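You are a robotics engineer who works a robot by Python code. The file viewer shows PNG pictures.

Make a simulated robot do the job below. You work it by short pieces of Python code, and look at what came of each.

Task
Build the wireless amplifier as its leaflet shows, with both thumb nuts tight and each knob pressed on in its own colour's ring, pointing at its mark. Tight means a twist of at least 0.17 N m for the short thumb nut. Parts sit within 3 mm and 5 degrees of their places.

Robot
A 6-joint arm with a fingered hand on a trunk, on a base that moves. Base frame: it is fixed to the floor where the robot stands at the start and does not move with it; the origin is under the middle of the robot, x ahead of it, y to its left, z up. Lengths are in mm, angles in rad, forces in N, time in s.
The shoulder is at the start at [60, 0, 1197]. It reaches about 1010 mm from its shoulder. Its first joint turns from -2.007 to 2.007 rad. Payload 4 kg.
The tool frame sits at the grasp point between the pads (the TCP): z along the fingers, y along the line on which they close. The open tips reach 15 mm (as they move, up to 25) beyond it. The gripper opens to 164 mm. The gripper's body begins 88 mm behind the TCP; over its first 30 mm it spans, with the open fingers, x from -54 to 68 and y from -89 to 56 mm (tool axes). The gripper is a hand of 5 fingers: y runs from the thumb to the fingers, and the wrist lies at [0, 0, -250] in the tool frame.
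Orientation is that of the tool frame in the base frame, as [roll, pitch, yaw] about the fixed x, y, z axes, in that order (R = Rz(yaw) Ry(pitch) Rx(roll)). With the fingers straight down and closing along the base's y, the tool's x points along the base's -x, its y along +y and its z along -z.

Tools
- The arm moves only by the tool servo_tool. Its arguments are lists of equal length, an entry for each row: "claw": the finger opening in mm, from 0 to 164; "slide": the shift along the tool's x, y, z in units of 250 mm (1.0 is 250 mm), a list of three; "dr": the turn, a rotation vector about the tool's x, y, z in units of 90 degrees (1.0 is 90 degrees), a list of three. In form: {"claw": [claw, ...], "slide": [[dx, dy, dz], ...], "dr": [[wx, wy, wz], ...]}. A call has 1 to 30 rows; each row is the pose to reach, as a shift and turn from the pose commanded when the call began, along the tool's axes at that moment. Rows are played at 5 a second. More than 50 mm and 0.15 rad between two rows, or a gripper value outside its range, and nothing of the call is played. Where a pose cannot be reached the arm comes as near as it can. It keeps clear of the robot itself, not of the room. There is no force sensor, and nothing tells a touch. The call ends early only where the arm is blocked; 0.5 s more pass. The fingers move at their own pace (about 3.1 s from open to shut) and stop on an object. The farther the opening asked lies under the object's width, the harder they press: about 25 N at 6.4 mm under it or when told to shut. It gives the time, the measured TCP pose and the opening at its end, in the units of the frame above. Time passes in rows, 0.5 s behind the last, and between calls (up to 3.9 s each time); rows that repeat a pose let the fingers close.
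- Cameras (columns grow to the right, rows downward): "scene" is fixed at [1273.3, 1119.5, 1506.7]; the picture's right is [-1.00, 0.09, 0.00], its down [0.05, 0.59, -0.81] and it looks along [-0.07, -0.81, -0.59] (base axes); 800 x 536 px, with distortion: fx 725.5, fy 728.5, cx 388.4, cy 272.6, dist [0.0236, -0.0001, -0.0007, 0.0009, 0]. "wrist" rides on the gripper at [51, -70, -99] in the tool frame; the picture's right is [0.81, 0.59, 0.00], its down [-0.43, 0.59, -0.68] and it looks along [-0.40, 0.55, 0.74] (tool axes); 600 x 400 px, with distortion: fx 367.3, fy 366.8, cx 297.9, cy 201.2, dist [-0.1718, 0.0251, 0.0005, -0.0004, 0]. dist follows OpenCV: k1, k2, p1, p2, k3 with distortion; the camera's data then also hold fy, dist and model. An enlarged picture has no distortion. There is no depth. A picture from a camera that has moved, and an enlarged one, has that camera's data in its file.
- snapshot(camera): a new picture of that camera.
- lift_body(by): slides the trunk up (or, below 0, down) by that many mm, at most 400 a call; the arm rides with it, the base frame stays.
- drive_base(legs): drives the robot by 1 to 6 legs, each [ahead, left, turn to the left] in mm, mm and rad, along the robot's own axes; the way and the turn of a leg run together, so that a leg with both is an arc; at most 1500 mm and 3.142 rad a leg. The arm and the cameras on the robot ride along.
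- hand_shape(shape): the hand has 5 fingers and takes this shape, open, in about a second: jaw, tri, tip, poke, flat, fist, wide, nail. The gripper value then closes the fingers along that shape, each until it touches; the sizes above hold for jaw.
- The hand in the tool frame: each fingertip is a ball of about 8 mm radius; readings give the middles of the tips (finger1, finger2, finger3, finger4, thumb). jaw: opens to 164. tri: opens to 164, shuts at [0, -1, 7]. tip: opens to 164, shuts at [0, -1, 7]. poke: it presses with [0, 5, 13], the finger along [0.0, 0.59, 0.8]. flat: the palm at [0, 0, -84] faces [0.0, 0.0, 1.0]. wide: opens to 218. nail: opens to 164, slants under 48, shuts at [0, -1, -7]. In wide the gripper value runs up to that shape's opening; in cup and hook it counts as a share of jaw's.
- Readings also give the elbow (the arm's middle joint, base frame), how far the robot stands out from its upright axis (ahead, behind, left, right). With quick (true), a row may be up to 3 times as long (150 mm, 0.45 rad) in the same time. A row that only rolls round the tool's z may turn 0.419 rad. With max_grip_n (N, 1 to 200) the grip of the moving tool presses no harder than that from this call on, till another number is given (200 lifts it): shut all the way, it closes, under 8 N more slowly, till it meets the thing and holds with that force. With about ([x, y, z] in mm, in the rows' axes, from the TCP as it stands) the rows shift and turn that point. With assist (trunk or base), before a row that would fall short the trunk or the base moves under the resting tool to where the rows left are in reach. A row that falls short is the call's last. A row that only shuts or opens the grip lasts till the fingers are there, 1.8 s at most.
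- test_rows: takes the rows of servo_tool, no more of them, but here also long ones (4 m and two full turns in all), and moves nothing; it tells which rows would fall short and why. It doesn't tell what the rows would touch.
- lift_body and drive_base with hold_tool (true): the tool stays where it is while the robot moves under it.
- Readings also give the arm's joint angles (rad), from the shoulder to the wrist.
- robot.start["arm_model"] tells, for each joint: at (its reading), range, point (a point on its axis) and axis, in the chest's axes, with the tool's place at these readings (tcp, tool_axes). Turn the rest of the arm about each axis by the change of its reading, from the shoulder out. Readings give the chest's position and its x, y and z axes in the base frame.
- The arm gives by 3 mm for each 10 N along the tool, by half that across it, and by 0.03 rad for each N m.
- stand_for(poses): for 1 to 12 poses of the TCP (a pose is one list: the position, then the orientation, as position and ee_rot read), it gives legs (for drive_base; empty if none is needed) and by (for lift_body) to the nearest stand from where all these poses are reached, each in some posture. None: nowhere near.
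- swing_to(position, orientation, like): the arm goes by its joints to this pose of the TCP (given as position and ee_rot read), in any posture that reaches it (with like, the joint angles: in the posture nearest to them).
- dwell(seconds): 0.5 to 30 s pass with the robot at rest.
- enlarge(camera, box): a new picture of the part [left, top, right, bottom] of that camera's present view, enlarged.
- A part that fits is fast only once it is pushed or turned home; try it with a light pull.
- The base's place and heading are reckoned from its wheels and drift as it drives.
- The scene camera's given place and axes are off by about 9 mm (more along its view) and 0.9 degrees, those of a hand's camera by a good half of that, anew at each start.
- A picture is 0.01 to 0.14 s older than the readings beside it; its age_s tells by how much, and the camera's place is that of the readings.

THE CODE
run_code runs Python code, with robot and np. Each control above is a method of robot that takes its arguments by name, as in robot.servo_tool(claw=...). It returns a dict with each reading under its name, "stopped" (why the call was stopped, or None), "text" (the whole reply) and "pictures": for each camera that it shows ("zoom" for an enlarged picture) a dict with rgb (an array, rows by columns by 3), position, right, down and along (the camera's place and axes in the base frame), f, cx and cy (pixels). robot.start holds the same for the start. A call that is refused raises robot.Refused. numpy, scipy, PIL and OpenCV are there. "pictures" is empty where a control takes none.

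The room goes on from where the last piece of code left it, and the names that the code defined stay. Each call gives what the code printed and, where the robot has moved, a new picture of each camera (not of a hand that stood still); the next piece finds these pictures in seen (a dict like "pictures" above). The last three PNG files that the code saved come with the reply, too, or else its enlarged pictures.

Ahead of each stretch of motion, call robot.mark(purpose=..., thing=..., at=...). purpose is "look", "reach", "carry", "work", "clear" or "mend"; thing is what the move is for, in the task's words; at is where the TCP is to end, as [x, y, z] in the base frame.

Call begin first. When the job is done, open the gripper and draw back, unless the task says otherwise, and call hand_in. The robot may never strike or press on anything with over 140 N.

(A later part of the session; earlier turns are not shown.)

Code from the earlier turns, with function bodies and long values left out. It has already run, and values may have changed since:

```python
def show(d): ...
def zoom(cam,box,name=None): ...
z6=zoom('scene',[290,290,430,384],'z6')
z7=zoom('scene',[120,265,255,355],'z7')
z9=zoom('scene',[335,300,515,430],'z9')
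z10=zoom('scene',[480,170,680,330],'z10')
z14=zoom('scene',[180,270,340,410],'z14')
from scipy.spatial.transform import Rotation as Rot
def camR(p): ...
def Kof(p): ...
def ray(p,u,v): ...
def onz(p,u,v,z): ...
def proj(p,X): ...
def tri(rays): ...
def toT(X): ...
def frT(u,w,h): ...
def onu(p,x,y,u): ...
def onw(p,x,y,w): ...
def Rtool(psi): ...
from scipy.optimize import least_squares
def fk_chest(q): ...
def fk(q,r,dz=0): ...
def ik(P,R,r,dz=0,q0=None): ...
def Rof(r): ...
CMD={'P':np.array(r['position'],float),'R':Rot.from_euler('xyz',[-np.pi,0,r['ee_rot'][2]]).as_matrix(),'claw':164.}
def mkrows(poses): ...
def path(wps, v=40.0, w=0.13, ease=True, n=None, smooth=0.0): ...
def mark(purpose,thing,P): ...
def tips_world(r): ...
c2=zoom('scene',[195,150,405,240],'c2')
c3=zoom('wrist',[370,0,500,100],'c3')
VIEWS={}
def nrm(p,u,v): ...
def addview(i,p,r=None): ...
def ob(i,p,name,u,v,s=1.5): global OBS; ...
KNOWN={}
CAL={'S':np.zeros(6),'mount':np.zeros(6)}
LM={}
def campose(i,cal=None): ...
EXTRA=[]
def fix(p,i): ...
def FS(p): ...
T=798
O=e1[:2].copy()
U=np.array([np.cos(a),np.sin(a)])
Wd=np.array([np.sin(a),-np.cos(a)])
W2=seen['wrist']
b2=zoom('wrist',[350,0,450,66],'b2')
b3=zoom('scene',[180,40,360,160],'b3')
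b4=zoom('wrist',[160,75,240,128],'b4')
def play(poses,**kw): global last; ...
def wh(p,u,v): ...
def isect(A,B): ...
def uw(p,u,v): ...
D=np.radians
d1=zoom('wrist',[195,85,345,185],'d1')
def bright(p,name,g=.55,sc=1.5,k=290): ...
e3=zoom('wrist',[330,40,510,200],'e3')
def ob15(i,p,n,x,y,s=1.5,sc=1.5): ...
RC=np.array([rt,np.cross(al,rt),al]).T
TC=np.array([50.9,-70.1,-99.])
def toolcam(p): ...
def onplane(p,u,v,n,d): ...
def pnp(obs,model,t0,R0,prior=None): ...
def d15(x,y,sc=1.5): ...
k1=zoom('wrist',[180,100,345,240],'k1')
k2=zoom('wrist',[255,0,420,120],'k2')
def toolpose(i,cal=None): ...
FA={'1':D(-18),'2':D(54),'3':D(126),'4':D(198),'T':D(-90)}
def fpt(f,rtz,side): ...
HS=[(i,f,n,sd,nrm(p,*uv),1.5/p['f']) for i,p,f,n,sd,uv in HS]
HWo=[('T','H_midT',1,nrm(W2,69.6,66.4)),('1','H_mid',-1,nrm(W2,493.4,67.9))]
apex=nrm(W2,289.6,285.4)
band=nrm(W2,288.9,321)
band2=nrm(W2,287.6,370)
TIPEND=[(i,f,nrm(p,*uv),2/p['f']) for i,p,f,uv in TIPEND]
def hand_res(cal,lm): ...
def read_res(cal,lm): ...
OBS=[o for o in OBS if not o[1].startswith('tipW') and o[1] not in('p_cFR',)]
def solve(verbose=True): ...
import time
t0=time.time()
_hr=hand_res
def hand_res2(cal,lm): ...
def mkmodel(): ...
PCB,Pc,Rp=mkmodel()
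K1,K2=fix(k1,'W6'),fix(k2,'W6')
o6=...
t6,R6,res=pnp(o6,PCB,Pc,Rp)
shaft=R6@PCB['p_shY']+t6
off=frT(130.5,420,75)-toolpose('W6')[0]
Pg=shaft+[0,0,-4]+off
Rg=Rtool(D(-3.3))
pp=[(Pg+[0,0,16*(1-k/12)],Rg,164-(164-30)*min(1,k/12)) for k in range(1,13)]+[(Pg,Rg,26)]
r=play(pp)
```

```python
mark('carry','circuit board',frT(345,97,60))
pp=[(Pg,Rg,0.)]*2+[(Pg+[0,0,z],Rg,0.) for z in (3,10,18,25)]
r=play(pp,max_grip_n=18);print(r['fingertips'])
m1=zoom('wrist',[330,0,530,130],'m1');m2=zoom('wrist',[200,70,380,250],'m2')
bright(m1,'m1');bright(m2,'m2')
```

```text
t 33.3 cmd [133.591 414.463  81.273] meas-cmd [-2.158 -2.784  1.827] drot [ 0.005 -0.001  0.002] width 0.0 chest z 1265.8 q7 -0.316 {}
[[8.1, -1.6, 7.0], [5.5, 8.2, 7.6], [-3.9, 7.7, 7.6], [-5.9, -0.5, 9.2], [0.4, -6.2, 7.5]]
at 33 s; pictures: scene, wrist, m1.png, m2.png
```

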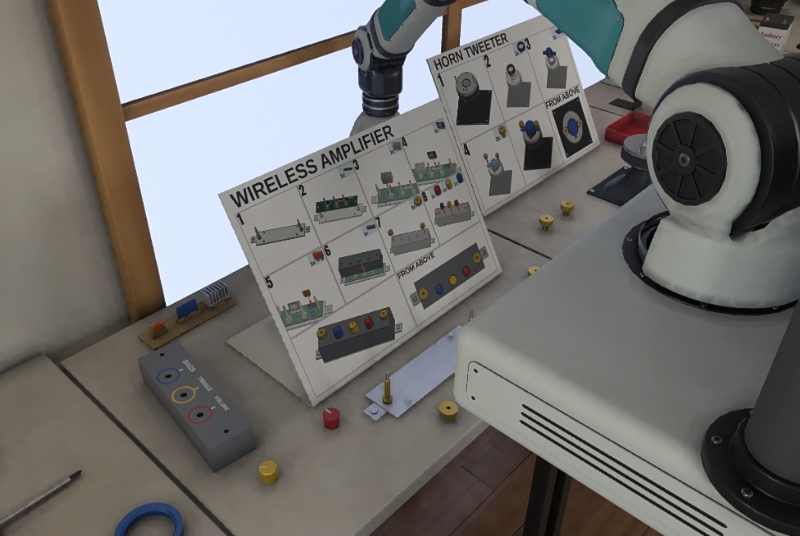

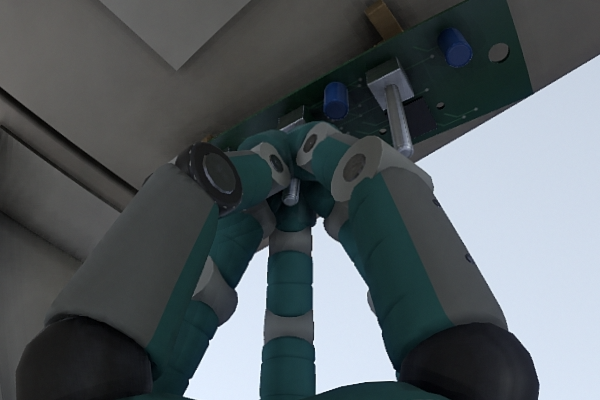

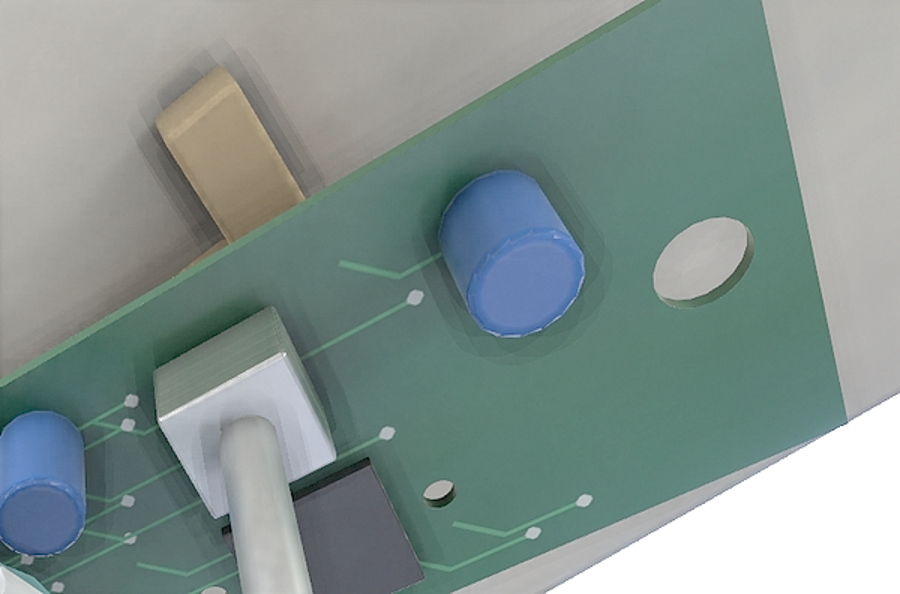

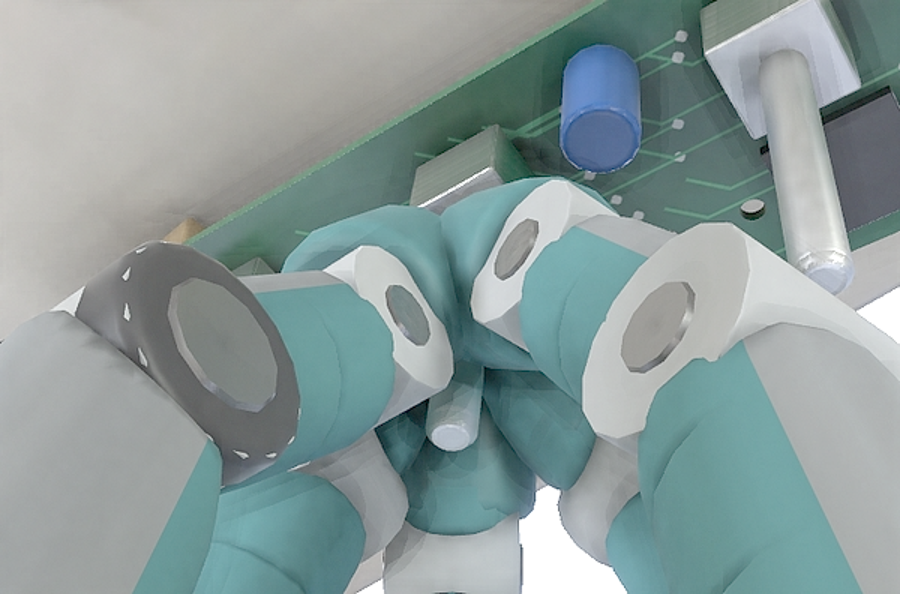

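```python
PCB.update(holeL=np.array([88,0,0.]),holeR=np.array([-88,0,0.]),cBL=np.array([97.2,25.8,0]),cFL=np.array([97.2,-25.8,0]),cBR=np.array([-97.2,25.8,0]),cFR=np.array([-97.2,-25.8,0]))
PCB['p_hsL'][2]=0;PCB['p_hsR'][2]=0
def topcoord(p,xy,t,R,z=0): return R.T@(onplane(p,*xy,R[:,2],R[:,2]@t+z)-t)
for n,xy in dict(padA=(892,47),padB=(854,113),padC=(623,76),padD=(331,175),padE=(341,203),padF=(385,290),padG=(410,332)).items():
    PCB[n]=topcoord(K2,d15(*xy),t6,R6);print(n,PCB[n])
PCB['padH']=topcoord(fix(e3,'W4'),d15(503,78),Pc,Rp);print(PCB['padH'],topcoord(fix(e3,'W4'),d15(478,235),Pc,Rp),topcoord(fix(e3,'W4'),d15(640,333),Pc,Rp))
M1,M2=toolcam(m1),toolcam(m2)
o7=[(M1,n,d15(*xy)) for n,xy in dict(holeL=(703,262),cBL=(847,423),p_hsL=(439,493),padA=(585,500),padB=(533,533),padC=(387,433),padH=(415,297),padD=(131,401),padE=(128,425),padF=(128,501),p_chipBL=(424,579)).items()]
o7+=[(M2,n,d15(*xy)) for n,xy in dict(p_shY=(450,436),p_shB=(826,276),p_hsR=(752,209)).items()]
t7,R7,res=pnp(o7,PCB,np.array([0,12,46.]),np.eye(3));print(t7,np.degrees(Rot.from_matrix(R7).as_rotvec()),res.round(1))
print('shaft tip',R7@PCB['p_shY']+t7,'at z=7',R7@np.array([0,-12,-39])+t7)
```

```text
padA [71.297 20.792 -0.   ]
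padB [65.365 22.071 -0.   ]
padC [55.787  1.222  0.   ]
padD [ 33.511 -17.084  -0.   ]
padE [ 31.882 -14.759  -0.   ]
padF [27.303 -6.062 -0.   ]
padG [25.185 -1.3    0.   ]
[ 63.295 -11.998   0.   ] [55.622  1.35   0.   ] [65.212 22.189  0.   ]
[ 4.16  14.344 43.196] [0.275 5.676 1.326] [-0.3  1.9  1.7 -0.2  0.5  1.6 -1.3 -0.3 -0.3 -1.   0.6 -0.7 -0.5 -0.6 -0.1 -0.1 -0.4 -0.3 -0.8  0.4 -0.2 -1.5  0.3 -0.6  0.4  0.1  0.7  1.5]
shaft tip [-0.62   2.427 -6.366] at z=7 [0.576 2.489 4.316]
at 33 s; pictures: none, as the robot has not moved
```

```python
Z9=FS(z9)
for hh in (3,6):
    print([toT(onz(Z9,*uv,T+hh)) for uv in [(672,178),(284,487),(151,397),(542,105)]])
pc=np.array([onz(Z9,*uv,T+5) for uv in [(672,178),(284,487),(151,397),(542,105)]]);cen=pc.mean(0);print('plate centre',toT(cen))
Rlev=Rtool(0)@R7.T
def tcp_for(c,Rt,t_in): return np.array(c)-Rt@t_in
Ph=tcp_for(np.r_[cen[:2],T+90+55],Rlev,t7);print(toT(Ph))
Rz=lambda a_: Rot.from_rotvec([0,0,a_]).as_matrix()
wps=[(frT(138,419,125),Rz(D(-20))@Rlev,0),(frT(175,420,255),None,0),(frT(235,417,348),None,0),(frT(310,255,350),Rz(D(-5))@Rlev,0),(frT(343,125,270),Rlev,0),(Ph,Rlev,0)]
pp=path(wps,v=36,w=0.1,smooth=0.8)
for P,R,c in pp:
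    cs=np.array([toT(P+R@(R7@np.array([x,y,2])+t7)) for x in(-97,97) for y in(-26,26)]);cam=toT(P+R@np.array([70,-97,-118]))
    print(toT(P).round(),'pcb w',cs[:,1].min().round(),cs[:,1].max().round(),'h',cs[:,2].min().round(),'cam',cam.round())
print(len(pp),robot.test_rows(**mkrows(pp[:30]))['text'])
```

```text
[array([243.361,  80.878,   3.   ]), array([445.168,  79.338,   3.   ]), array([446.384, 137.096,   3.   ]), array([243.873, 139.375,   3.   ])]
[array([246.304,  78.969,   6.   ]), array([447.247,  77.435,   6.   ]), array([448.458, 134.946,   6.   ]), array([246.814, 137.216,   6.   ])]
plate centre [346.369 107.818   5.   ]
[346.165  93.317 188.343]
[134. 415.  86.] pcb w 393.0 466.0 h 33.0 cam [214. 325. 204.]
[135. 416.  98.] pcb w 388.0 474.0 h 46.0 cam [224. 332. 213.]
[137. 418. 112.] pcb w 381.0 483.0 h 64.0 cam [236. 343. 225.]
[141. 419. 133.] pcb w 375.0 490.0 h 87.0 cam [249. 353. 243.]
[149. 419. 163.] pcb w 375.0 491.0 h 118.0 cam [257. 353. 273.]
[158. 420. 196.] pcb w 376.0 491.0 h 151.0 cam [267. 353. 307.]
[168. 420. 230.] pcb w 376.0 491.0 h 184.0 cam [276. 354. 340.]
[181. 420. 262.] pcb w 376.0 491.0 h 216.0 cam [289. 353. 372.]
[198. 419. 291.] pcb w 375.0 490.0 h 246.0 cam [307. 353. 401.]
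[217. 418. 321.] pcb w 374.0 489.0 h 275.0 cam [325. 352. 431.]
[235. 409. 342.] pcb w 365.0 480.0 h 297.0 cam [343. 342. 452.]
[250. 384. 348.] pcb w 344.0 451.0 h 303.0 cam [355. 312. 459.]
[265. 352. 349.] pcb w 318.0 415.0 h 303.0 cam [366. 275. 459.]
[280. 321. 349.] pcb w 291.0 379.0 h 304.0 cam [376. 238. 459.]
[294. 289. 350.] pcb w 264.0 343.0 h 304.0 cam [387. 202. 460.]
[307. 258. 346.] pcb w 238.0 307.0 h 301.0 cam [395. 166. 457.]
[317. 228. 334.] pcb w 210.0 276.0 h 288.0 cam [402. 135. 444.]
[324. 200. 316.] pcb w 183.0 245.0 h 271.0 cam [408. 104. 426.]
[331. 171. 298.] pcb w 156.0 214.0 h 253.0 cam [413.  74. 408.]
[339. 142. 280.] pcb w 130.0 184.0 h 234.0 cam [419.  44. 390.]
[343. 121. 255.] pcb w 109.0 161.0 h 210.0 cam [422.  22. 365.]
[345. 107. 224.] pcb w 96.0 148.0 h 179.0 cam [424.   8. 334.]
[346.  98. 200.] pcb w 86.0 138.0 h 154.0 cam [425.  -2. 310.]
[346.  93. 188.] pcb w 82.0 134.0 h 143.0 cam [425.  -6. 298.]
24 every row is in reach
fingertips at the last pose, as now bent (base frame): [[1156.0, 400.0, 981.0], [1162.0, 390.0, 980.0], [1155.0, 384.0, 981.0], [1147.0, 389.0, 979.0], [1148.0, 397.0, 981.0]]
at 33 s; pictures: scene, wrist
```

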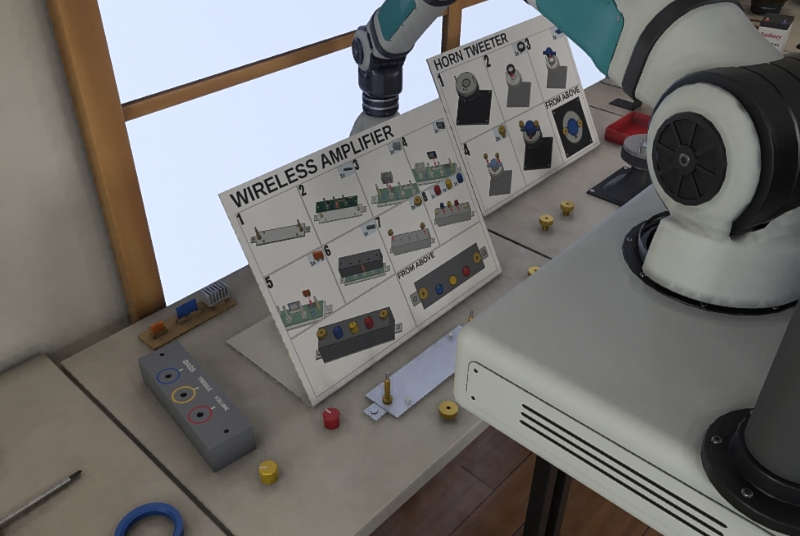

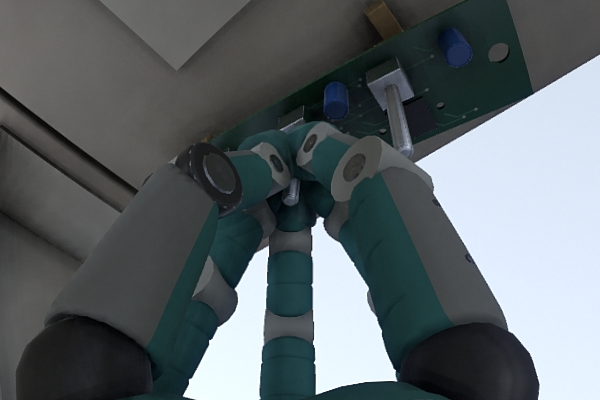

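```python
Wf=fix(W2,'W2');Sf=FS(b3)
bar=[isect(wh(Wf,350,318),wh(Sf,0,285)),isect(wh(Wf,590,219),wh(Sf,799,21))];print('bar',bar)
wps=[(frT(138,414,125),Rz(D(-17))@Rlev,0),(frT(175,413,255),None,0),(frT(235,410,348),None,0),(frT(310,255,350),Rz(D(-5))@Rlev,0),(frT(343,125,270),Rlev,0),(Ph+frT(2.5,2.5,-2)-frT(0,0,0),Rlev,0)]
pp=path(wps,v=32,w=0.08,smooth=0.8)
print(len(pp),max(max(toT(P+R@(R7@np.array([x,26,2])+t7))[1] for x in(-97,97)) for P,R,c in pp))
mark('carry','circuit board',pp[-1][0])
r=play(pp);print(r['fingertips'])
```

```text
bar [array([513.011, 301.822]), array([504.99 , 306.211])]
26 481.1201764141979
t 39.8 cmd [348.665  95.817 186.343] meas-cmd [-1.957 -3.256  2.857] drot [0.003 0.002 0.005] width 0.0 chest z 1266.4 q7 0.176 {}
[[9.3, -0.3, 7.6], [5.1, 9.4, 9.1], [-3.9, 7.7, 7.6], [-4.6, -0.2, 10.3], [0.4, -5.6, 7.2]]
at 40 s; pictures: scene, wrist
```

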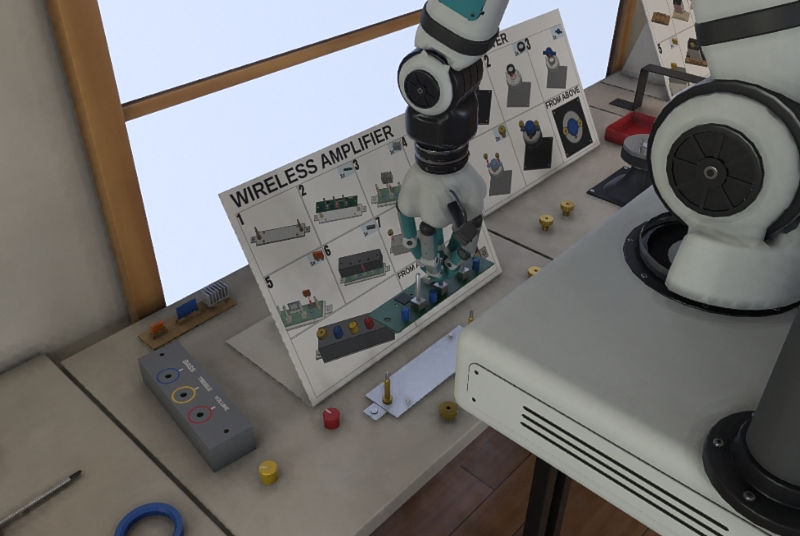

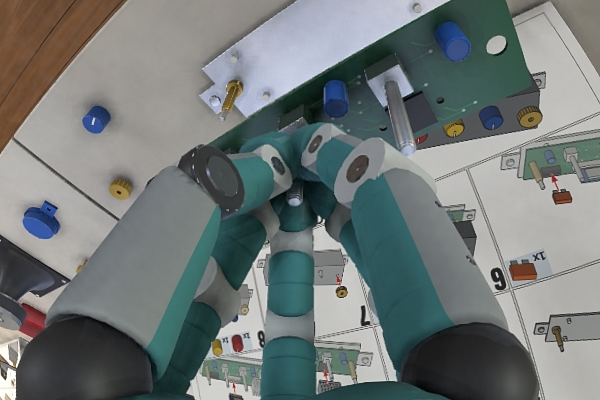

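```python
W7=seen['wrist']
n1=zoom('wrist',[185,40,295,130],'n1');n2=zoom('wrist',[340,0,550,170],'n2');n3=zoom('wrist',[65,95,155,210],'n3')
addview('W7',n1,r)
for p,n in((n1,'n1'),(n2,'n2'),(n3,'n3')): bright(p,n,g=1,k=255)
```

```text
at 40 s; pictures: n1.png, n2.png, n3.png
```

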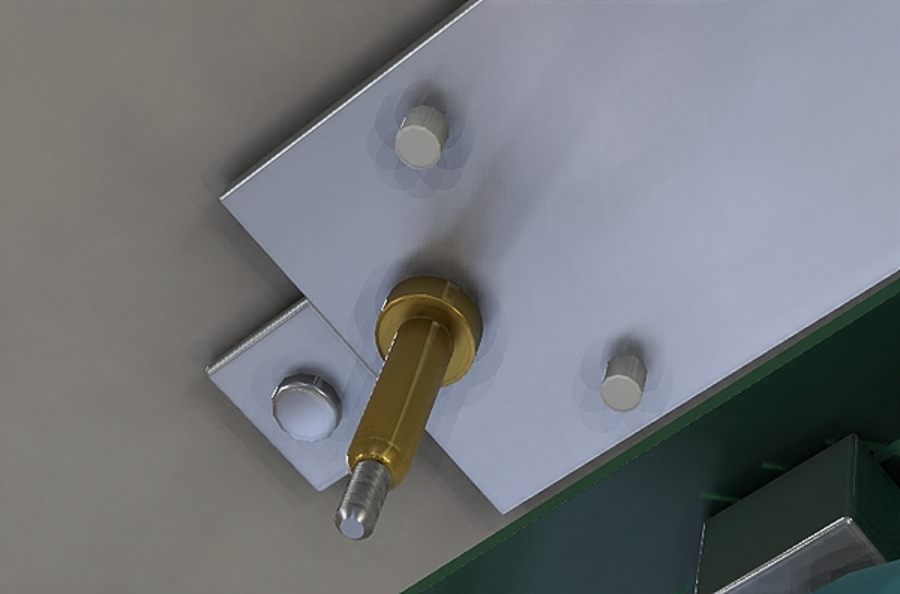

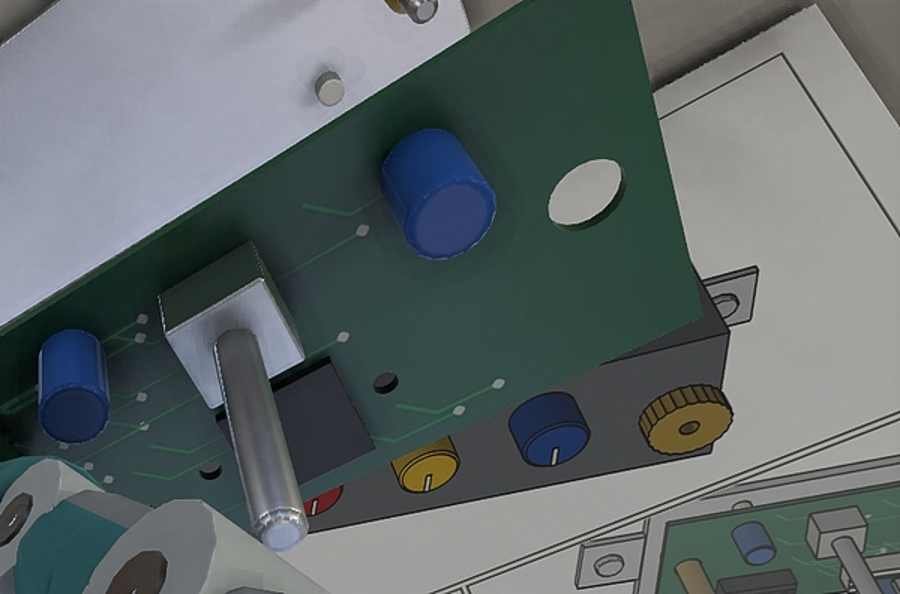

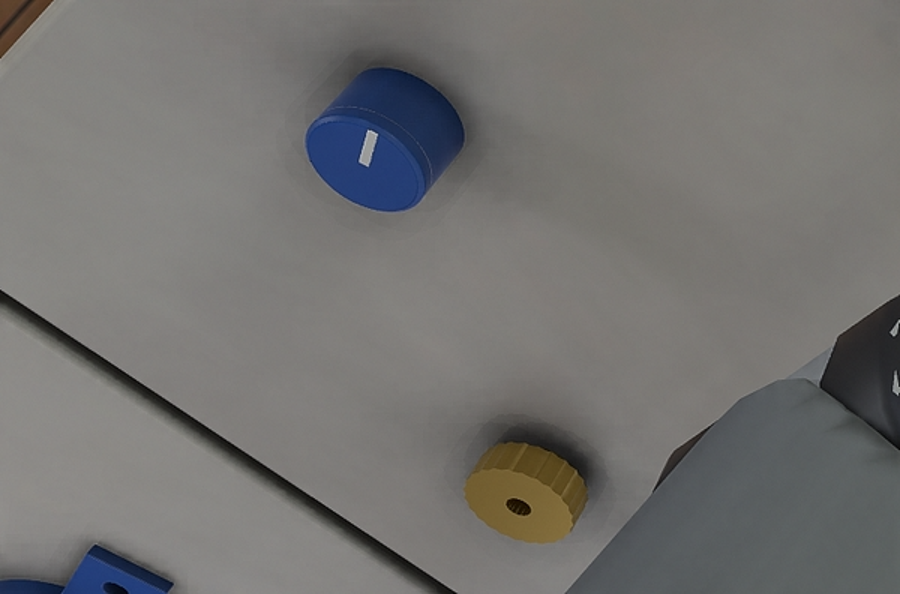

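```python
n4=zoom('scene',[365,245,500,335],'n4');n5=zoom('scene',[355,360,425,425],'n5');n6=zoom('wrist',[270,160,330,220],'n6')
```

```text
at 40 s; pictures: n4.png, n5.png, n6.png
```

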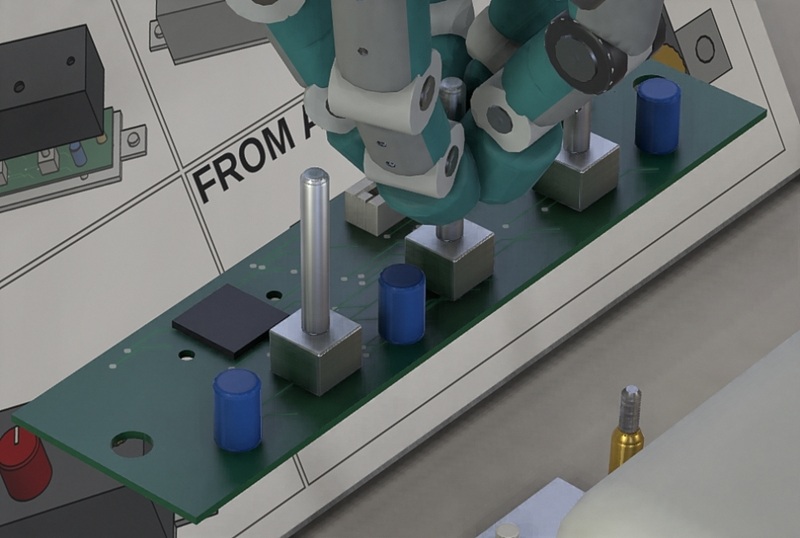

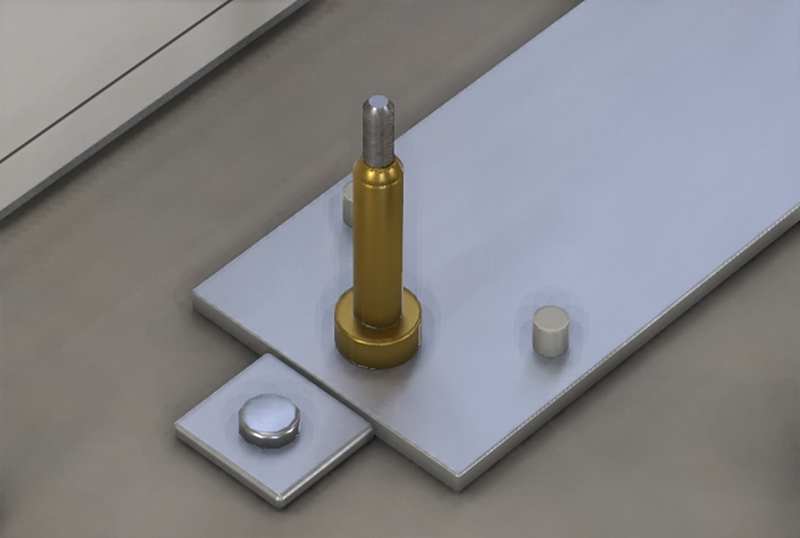

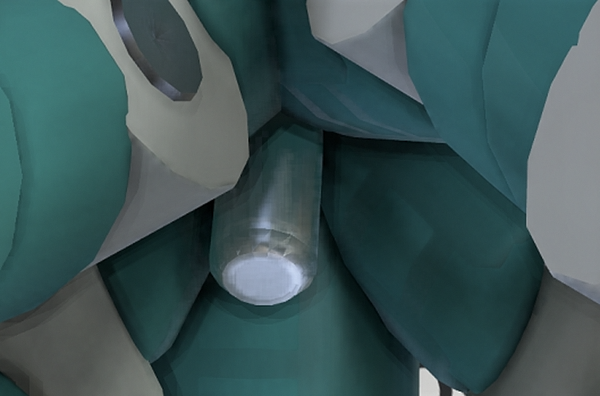

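```python
for n,(p1,a1),(p2,a2) in [('postR',(n1,(352,527)),(n4,(631,391))),('postL',(n2,(426,9)),(n5,(378,101))),('plFR',(n1,(221,199)),(z9,(672,178))),('plBR',(n1,(504,513)),(n4,(558,477))),
 ('soFR',(n1,(418,146)),(z9,(600,196))),('soBR',(n1,(621,392)),(z9,(506,142))),('scrR',(n1,(306,414)),(z9,(626,119))),('tabFR',(n1,(207,372)),(z9,(668,131))),
 ('bmark_i',(n3,(364,165)),(z10,(314,455))),('bmark_o',(n3,(372,131)),(z10,(311,466))),('nut2',(n3,(518,506)),(z10,(252,338))),
 ('lf_nut',(n2,(689,427)),(z6,(179,242))),('lf_fr',(n2,(782,54)),(z14,(614,490)))]:
    ob15('W7',p1,n,*a1,s=1.);ob('S',p2,n,*a2)
ob('W1',c3,'lf_fr',54,69)
RIG={}
def rigid(name,model,t0,R0,obs):
    RIG[name]=dict(model=model,R0=R0,obs=[(i,n,nrm(p,*xy),s_/p['f']) for i,p,n,xy,s_ in obs])
    KNOWN[name+'_t']=(np.array(t0,float),50.);KNOWN[name+'_r']=(np.zeros(3),300.);LM.pop(name+'_t',None);LM.pop(name+'_r',None)
def rigpose(name,lm=None):
    lm=lm or LM;return lm[name+'_t'],Rot.from_rotvec(lm[name+'_r']/500).as_matrix()@RIG[name]['R0']
def rig_res(cal,lm):
    res=[np.zeros(0)];cp={}
    for name,g in RIG.items():
        t,R=rigpose(name,lm)
        for i,n,xy,s_ in g['obs']:
            if i not in cp: cp[i]=campose(i,cal)
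            tc,Rc=cp[i];X=Rc.T@(R@g['model'][n]+t-tc);res.append((X[:2]/X[2]-xy)/s_)
    return np.concatenate(res)
ow=[('W7',n2,n,d15(*xy),1.2) for n,xy in dict(holeL=(585,192),cBL=(703,318),p_hsL=(385,382),padA=(499,384),padB=(459,410),padC=(343,337),padH=(362,230),padD=(143,319),padE=(140,337),padF=(142,397),padG=(144,426),p_chipBL=(374,449),p_shB=(283,536),p_pad4=(108,479)).items()]+[('W7',n6,'p_shY',(263,279),4)]
osn=[('S',n4,n,xy,1.5) for n,xy in dict(holeL=(132,443),cBL=(12,416),cFL=(197,517),cFR=(767,113),p_hsL=(186,354),p_hsR=(274,295),padA=(113,366),padB=(127,351),p_shB=(315,174),p_shY=(452,83),p_chipBL=(172,322),p_chipBR=(228,283)).items()]
tt,Rt=toolpose('W7')
rigid('pcb7',PCB,tt+Rt@t7,Rt@R7,ow+osn)
def plate_res(cal,lm): return np.array([(np.linalg.norm(lm['postL']-lm['postR'])-176)/.3,(lm['postL'][2]-lm['postR'][2])/.4])
EXTRA[:]=[hand_res2,read_res,rig_res,plate_res]
t0=time.time();s=solve();print(time.time()-t0)
print(rig_res(CAL,LM).round(1),plate_res(CAL,LM))
for n in ('postL','postR','plFR','plBR','soFR','soBR','scrR','tabFR','bmark_i','bmark_o','nut2','ymark_i','cv_blue','cv_h1','tblBR','p_pad1'): print(n,toT(LM[n]))
tp,Rq=rigpose('pcb7');tt,Rt=toolpose('W7')
print('pcb',toT(tp),np.degrees(Rot.from_matrix(Rtool(0).T@Rq).as_rotvec()),'in hand',Rt.T@(tp-tt),np.degrees(Rot.from_matrix(Rt.T@Rq).as_rotvec()))
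print('tool',toT(tt),'cmd',toT(CMD['P']))
```

```text
cost 51.30247357256793 n 426
S [17.587  9.318 -8.782] [  8.194 -37.535 -31.407]
mount [ 3.206  2.677 -4.67 ] [-1.659  5.809 -2.723]
W2 [ 0.272 -0.413 -0.055] [-0.692  0.265  1.047]
W3 [0.799 0.23  0.332] [-1.616 -0.666  0.568]
W4 [-0.274 -0.036 -0.597] [-0.089  0.281 -0.299]
W7 [-0.471 -0.033  1.074] [-0.096 -0.505 -1.445]
5.3392534255981445
[ 1.2  3.3  0.7 -1.   0.2  1.  -0.9 -0.6 -0.3 -0.6  0.4 -0.5 -0.   0.1 -0.5  0.2 -0.1  0.4 -0.6  0.2 -0.1  0.3  0.2 -1.1 -0.5 -0.1  0.4  0.3 -0.5 -0.8 -0.
  0.1 -0.6 -1.5 -1.5 -0.4 -0.  -2.5  0.8  0.1  0.4  0.1  0.4  0.3  0.9  0.2 -0.2 -0.   0.6  0.2 -0.2  0.6 -1.4  3.1] [0.07  0.227]
postL [435.637 104.943  57.423]
postR [259.621 106.284  57.332]
plFR [246.392  77.369   4.912]
plBR [247.316 135.65    5.683]
soFR [277.509  85.138  11.619]
soBR [277.769 127.171  11.45 ]
scrR [235.269 106.483   8.453]
tabFR [223.981  95.407   2.494]
bmark_i [122.397  51.059  19.267]
bmark_o [130.588  47.576  19.006]
nut2 [ 62.356 125.617  16.567]
ymark_i [621.43  124.181  19.198]
cv_blue [628.492 317.373  43.047]
cv_h1 [632.411 185.284  42.88 ]
tblBR [  2.138 499.723   1.474]
p_pad1 [151.306 441.433  13.417]
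pcb [347.78  106.712 145.183] [ 2.087 -0.341 -0.927] in hand [ 5.243 13.8   43.354] [ 2.223  5.214 -0.048]
tool [346.506  92.831 188.809] cmd [348.665  95.817 186.343]
at 40 s; pictures: none, as the robot has not moved
```

```python
def psi_of(d): return np.arctan2(-(d[:2]@Wd),d[:2]@U)
def plate():
    c=(LM['postL']+LM['postR'])/2;return c,Rtool(psi_of(LM['postL']-LM['postR']))
def retarget(t_now,R_now,t_goal,R_goal):
    # the commanded pose that takes a held thing from its measured pose to the goal
    dR=R_goal@R_now.T;return t_goal+dR@(CMD['P']-t_now),dR@CMD['R']
c,Rpl=plate()
Pn,Rn=retarget(tp,Rq,np.r_[c[:2],T+63.5],Rpl)
mark('carry','circuit board',Pn)
r=robot.lift_body(by=-55);CMD['P']=CMD['P']+[0,0,-55];print(toT(r['position']),r['chest position'])
r=play(path([(Pn,Rn,0)],n=4));print(r['fingertips'])
o1=zoom('scene',[365,290,500,400],'o1');o2=zoom('wrist',[340,0,550,170],'o2');o3=zoom('wrist',[160,60,340,220],'o3')
bright(o2,'o2',g=.8,k=270);bright(o3,'o3',g=.8,k=270)
```

```text
[346.35   92.355 134.   ] [922.8, 690.7, 1212.6]
t 42.3 cmd [348.364  93.234 104.241] meas-cmd [-2.478 -3.134  2.959] drot [ 0.005 -0.001 -0.006] width 0.0 chest z 1212.6 q7 0.283 {}
[[9.1, -0.9, 7.5], [5.7, 9.7, 8.7], [-3.9, 7.7, 7.6], [-4.6, -0.2, 10.3], [0.4, -5.6, 7.2]]
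at 42 s; pictures: scene, wrist, o1.png, o2.png, o3.png
```

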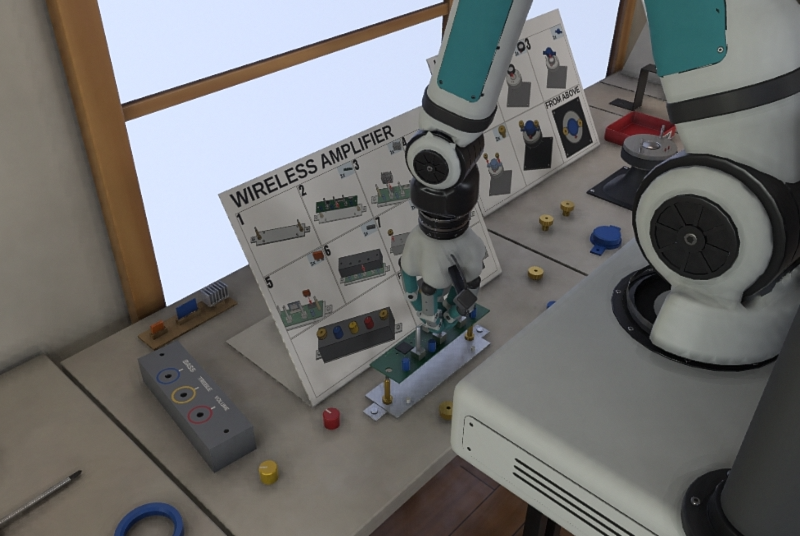

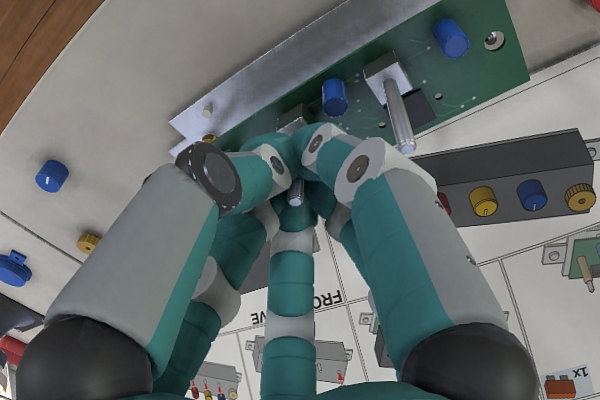

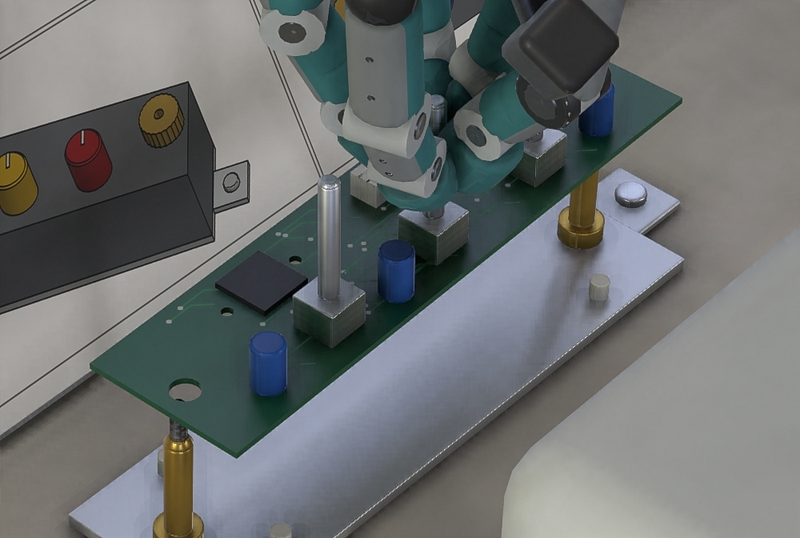

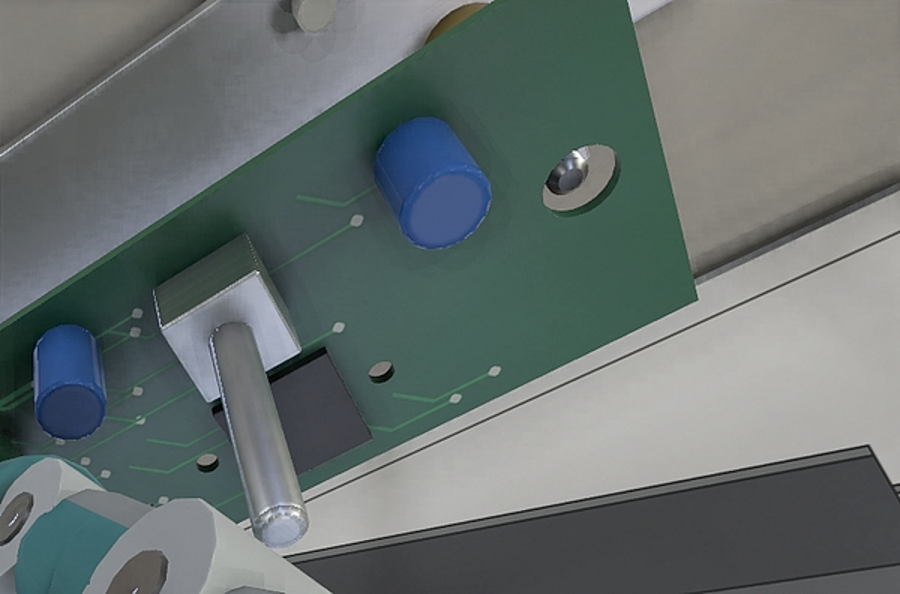

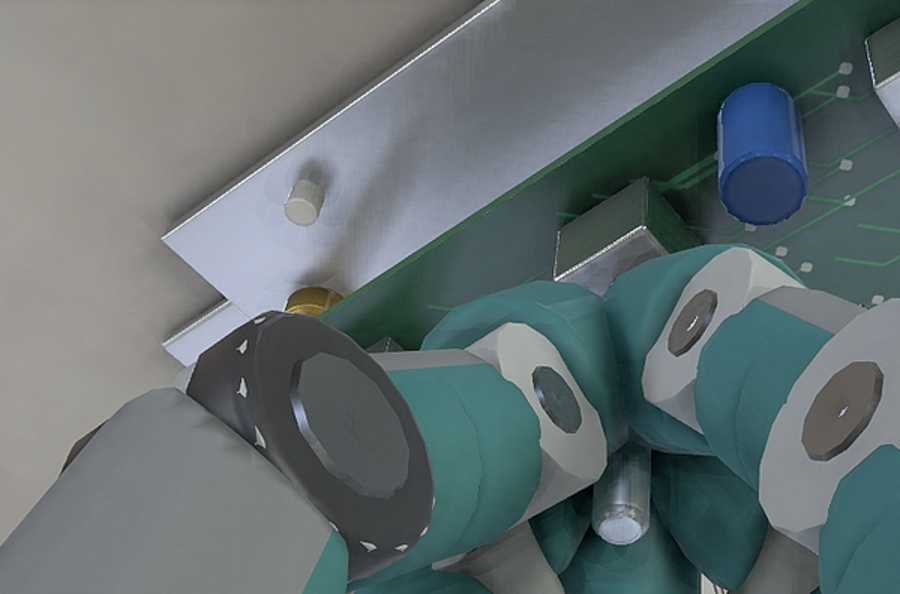

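```python
addview('W8',o2,r)
ob15('W8',o2,'postL',569,180,1.);ob15('W8',o3,'plFR',163,239,1.);ob15('W8',o3,'soFR',301,210,1.);ob15('W8',o3,'tabFR',164,344,1.)
ob15('W8',o2,'soFL',315,14,1.5);ob('S',n5,'soFL',551,317)
ob('S',o1,'plFR',684,259,1.);ob('S',o1,'soFR',599,280,1.);ob('S',o1,'scrR',630,189,1.5)
ow=[('W8',o2,n,d15(*xy),1.2) for n,xy in dict(holeL=(581,180),cBL=(697,299),p_hsL=(381,371),p_hsR=(207,463),padA=(495,371),padB=(455,398),padC=(338,327),padH=(357,220),padD=(137,314),padE=(135,332),padF=(137,391),padG=(140,420),p_chipBL=(372,437),p_shB=(282,528),p_pad4=(105,474)).items()]+[('W8',o3,'p_shY',d15(620,530),1.5)]
osn=[('S',o1,n,xy,1.5) for n,xy in dict(holeL=(185,390),cBL=(90,362),cFL=(236,454),cFR=(683,98),p_hsL=(227,311),p_hsR=(295,260),padA=(168,322),padB=(180,308),p_shB=(329,180),p_chipBL=(215,283),p_chipBR=(259,250)).items()]
tt,Rt=toolpose('W8')
rigid('pcb8',PCB,tt+Rt@t7,Rt@R7,ow+osn)
s=solve()
print(rig_res(CAL,LM)[-54:].round(1))
for n in ('postL','postR','soFL','soFR'): print(n,toT(LM[n]))
tp,Rq=rigpose('pcb8');tt,Rt=toolpose('W8')
print('pcb',toT(tp),np.degrees(Rot.from_matrix(Rtool(0).T@Rq).as_rotvec()),'in hand',Rt.T@(tp-tt),np.degrees(Rot.from_matrix(Rt.T@Rq).as_rotvec()))
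print('holes',toT(Rq@PCB['holeL']+tp),toT(Rq@PCB['holeR']+tp))
print('tool',toT(tt),'cmd',toT(CMD['P']))
```

```text
cost 111.22543172820917 n 510
S [17.103  9.632 -8.816] [  8.382 -37.075 -29.236]
mount [ 3.258  2.482 -4.825] [-3.16   6.075  1.432]
W3 [0.53  0.348 0.236] [-1.309 -0.569  0.498]
W4 [-0.251 -0.109 -0.685] [-0.133  0.352 -0.354]
W7 [-0.569 -0.213  0.667] [ 0.1    0.658 -1.131]
W8 [-0.532  1.123  0.729] [-0.276 -4.566 -1.814]
[ 0.3  1.4  2.4  1.3  0.7  1.5  0.7  0.6 -0.2  0.3  0.5  0.3  0.9 -0.8 -0.4 -1.2  0.1 -1.8  0.2 -1.4  0.1 -0.6  0.2 -0.2  0.1  0.6 -1.  -5.6  0.6  0.  -2.9
 -5.8 -0.3 -0.6 -0.6 -0.8 -1.   1.   0.4  1.1  0.2 -0.6  0.6 -0.9  0.9 -1.4  0.6 -0.9  3.   3.   0.  -0.3 -1.1  0.8]
postL [435.692 105.514  56.876]
postR [259.5   106.442  56.754]
soFL [417.343  84.881  11.046]
soFR [277.771  85.253  11.352]
pcb [347.791 104.87   64.43 ] [-0.678 -0.793 -1.123] in hand [ 5.512 12.961 43.101] [ 1.445  4.523 -0.354]
holes [435.766 103.153  63.202] [259.817 106.587  65.658]
tool [346.08   90.326 107.343] cmd [348.364  93.234 104.241]
at 42 s; pictures: none, as the robot has not moved
```

```python
c,Rpl=plate()
P1,R1=retarget(tp,Rq,np.r_[c[:2],T+63.],Rpl)
mark('carry','circuit board',P1+[0,0,-50])
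pp=[(P1,R1,0)]+[(P1+[0,0,-z],R1,0) for z in (2,6,10,13,16,19,23,27)]
r=play(pp);print(r['fingertips'])
o4=zoom('scene',[365,305,500,420],'o4');o5=zoom('wrist',[340,0,550,170],'o5');bright(o5,'o5',g=.8,k=270)
```

```text
t 44.6 cmd [347.782  94.821  75.952] meas-cmd [-1.806 -3.662  2.448] drot [ 0.003 -0.002  0.   ] width 0.0 chest z 1212.6 q7 0.351 {}
[[9.6, -1.0, 7.9], [5.5, 8.3, 8.8], [-2.9, 7.5, 6.6], [-4.6, -0.2, 10.3], [0.4, -5.6, 7.2]]
at 45 s; pictures: scene, wrist, o4.png, o5.png
```

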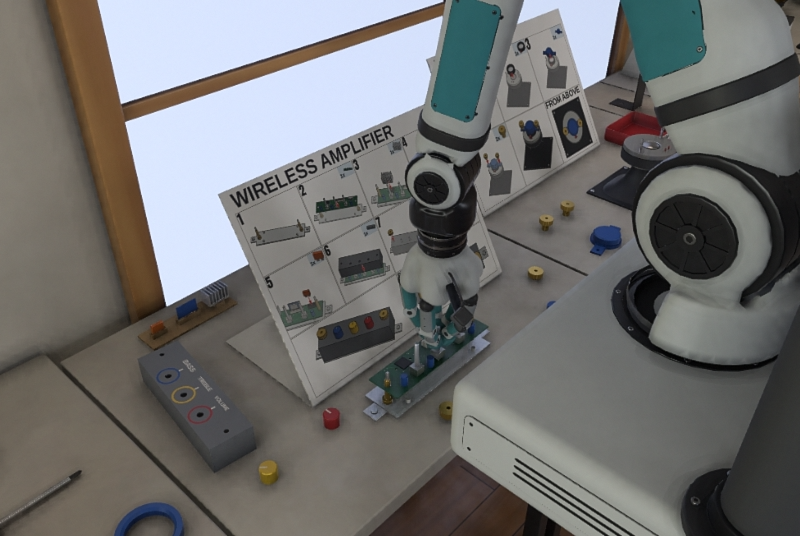

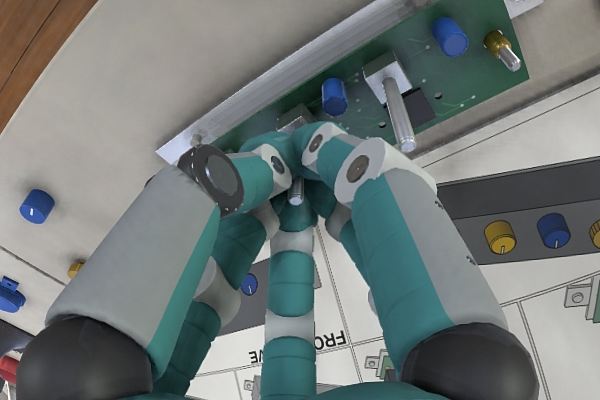

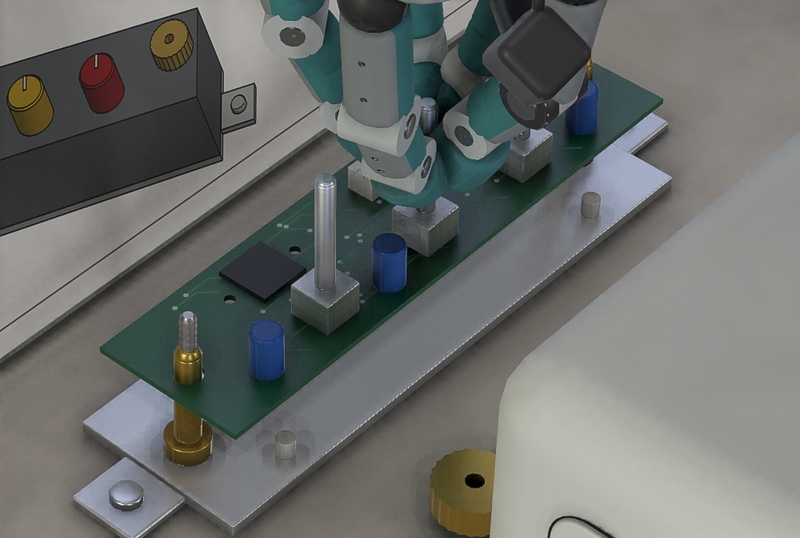

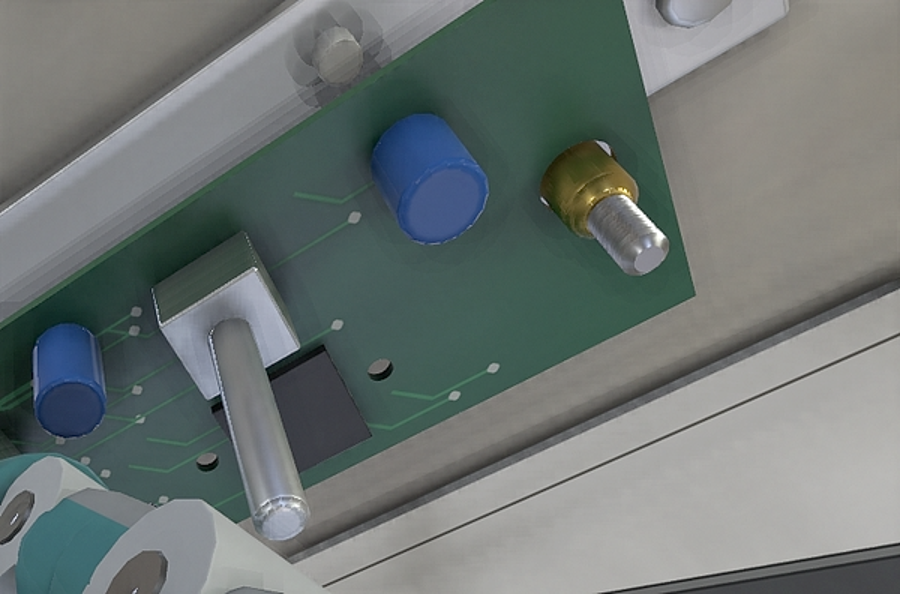

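```python
mark('carry','circuit board',P1+[0,0,-50.3])
pp=[(P1+[0,0,-z],R1,0) for z in (31,37,43,47,49.5,50.3)]
r=play(pp)
Ps=CMD['P'].copy()
mark('clear','circuit board',Ps+[0,0,45])
pp=[(Ps,R1,22.)]*2;sv=dict(CMD);CMD['claw']=22
pp+=path([(Ps+[0,0,22],R1,30),(frT(365,110,110),Rtool(D(-10)),44)],v=22,w=0.08,smooth=.5);CMD.update(sv)
r=play(pp)
q1=zoom('scene',[360,305,500,420],'q1');q2=zoom('scene',[140,275,240,345],'q2')
```

```text
t 46.3 cmd [347.782  94.821  52.652] meas-cmd [-2.603 -4.708  3.248] drot [ 0.003 -0.002 -0.002] width 0.0 chest z 1212.6 q7 0.529 {}
t 49.3 cmd [365. 110. 110.] meas-cmd [-1.925 -3.582  1.4  ] drot [-0.    -0.004 -0.002] width 43.1 chest z 1212.6 q7 0.113 {}
at 49 s; pictures: scene, wrist, q1.png, q2.png
```

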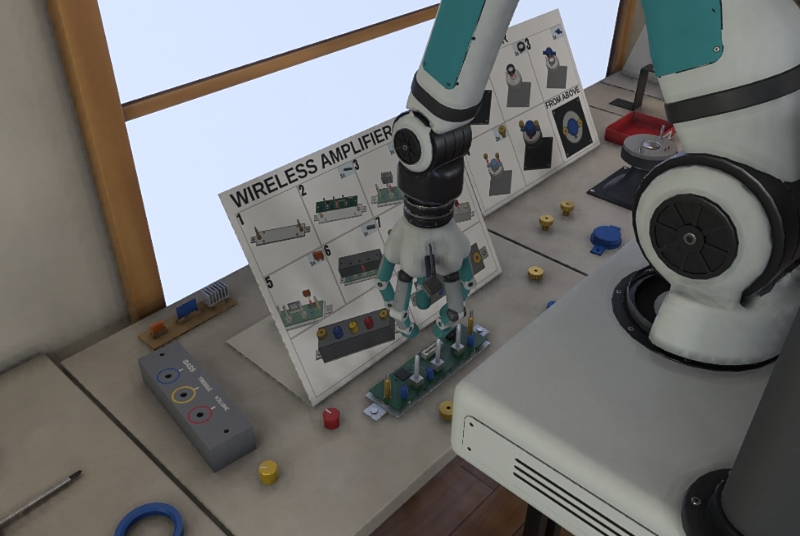

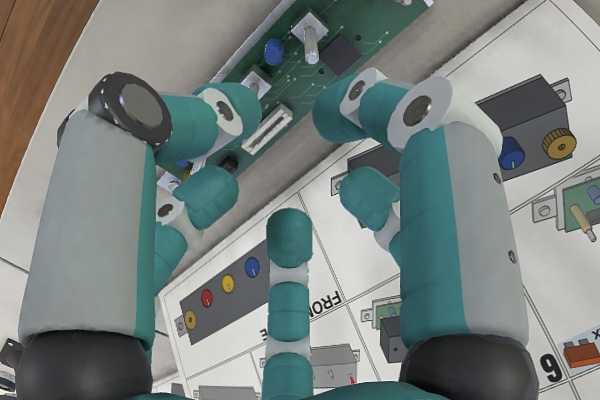

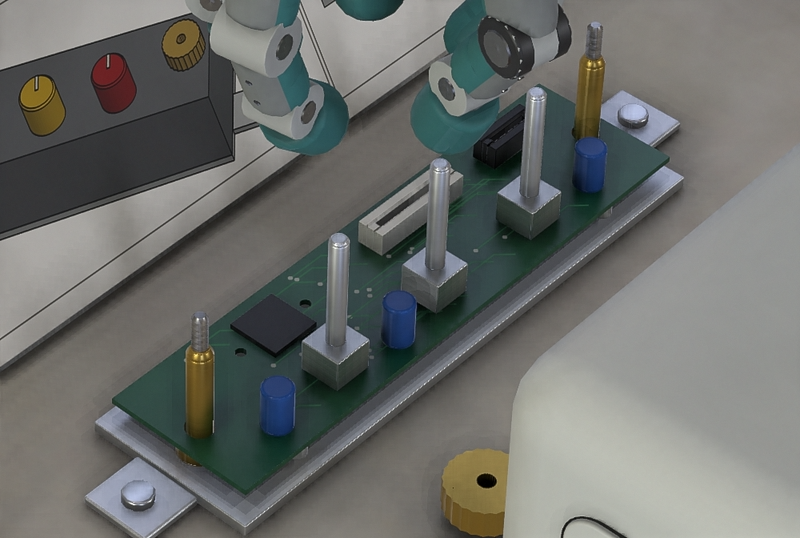

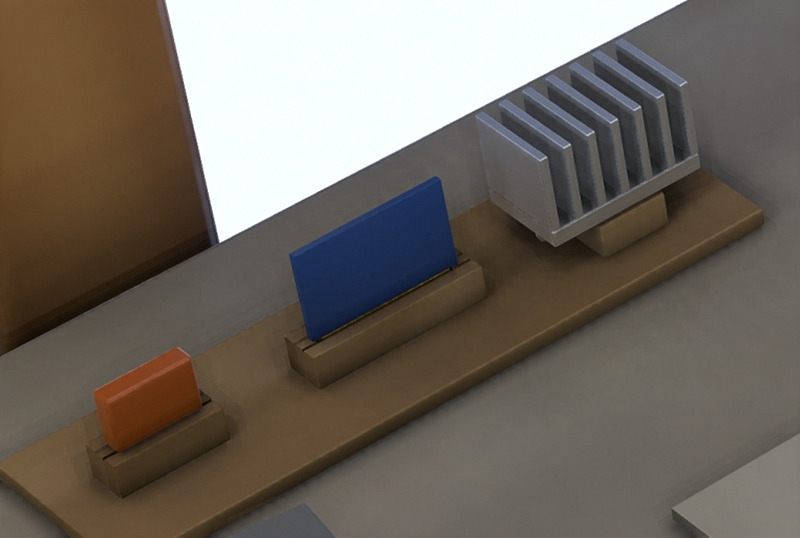

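```python
q3=zoom('wrist',[235,0,400,110],'q3');q4=zoom('wrist',[205,90,315,185],'q4');addview('W9',q3,r)
bright(q3,'q3',g=.8,k=270);bright(q4,'q4',g=.8,k=270)
Q2=FS(q2)
print('rack top corners',[toT(onz(Q2,*xy,T+5)) for xy in [(763,208),(0,462)]],toT(onz(FS(z7),203,498,T+5)),toT(onz(FS(z7),104,420,T+5)),toT(onz(fix(b2,'W2'),240,93,T+5)))
def onw2(p,x,y,w):
    o,d=ray(p,x,y); t=(w-(o[:2]-O)@Wd)/(d[:2]@Wd); return toT(o+t*d)
for w_ in (443,446):
    print(w_,'card',[onw2(Q2,*xy,w_) for xy in [(290,252),(438,178),(310,342),(457,265)]])
    print('fuse',[onw2(Q2,*xy,w_) for xy in [(98,392),(184,351)]])
    print('sink front',[onw2(Q2,*xy,w_-11) for xy in [(543,160),(688,83),(555,247),(700,167)]],'back',[onw2(Q2,*xy,w_+11) for xy in [(477,115),(621,40)]])
```

```text
rack top corners [array([444.001, 423.596,   5.   ]), array([593.725, 464.863,   5.   ])] [593.314 420.891   5.   ] [594.518 464.319   5.   ] [446.124 467.316   5.   ]
443 card [array([537.196, 443.   ,  36.111]), array([503.613, 443.   ,  35.467]), array([537.043, 443.   ,  13.665]), array([503.13 , 443.   ,  13.401])]
fuse [array([580.998, 443.   ,  27.382]), array([562.565, 443.   ,  26.486])]
sink front [array([486.495, 432.   ,  36.289]), array([451.636, 432.   ,  36.514]), array([487.259, 432.   ,  14.917]), array([451.921, 432.   ,  15.451])] back [array([486.853, 454.   ,  36.144]), array([452.15 , 454.   ,  36.361])]
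446 card [array([535.731, 446.   ,  33.637]), array([502.024, 446.   ,  32.991]), array([535.577, 446.   ,  11.109]), array([501.539, 446.   ,  10.843])]
fuse [array([579.694, 446.   ,  24.876]), array([561.193, 446.   ,  23.977])]
sink front [array([484.82 , 435.   ,  33.782]), array([449.831, 435.   ,  34.008]), array([485.587, 435.   ,  12.33 ]), array([450.117, 435.   ,  12.866])] back [array([485.224, 457.   ,  33.704]), array([450.394, 457.   ,  33.921])]
at 49 s; pictures: q3.png, q4.png
```

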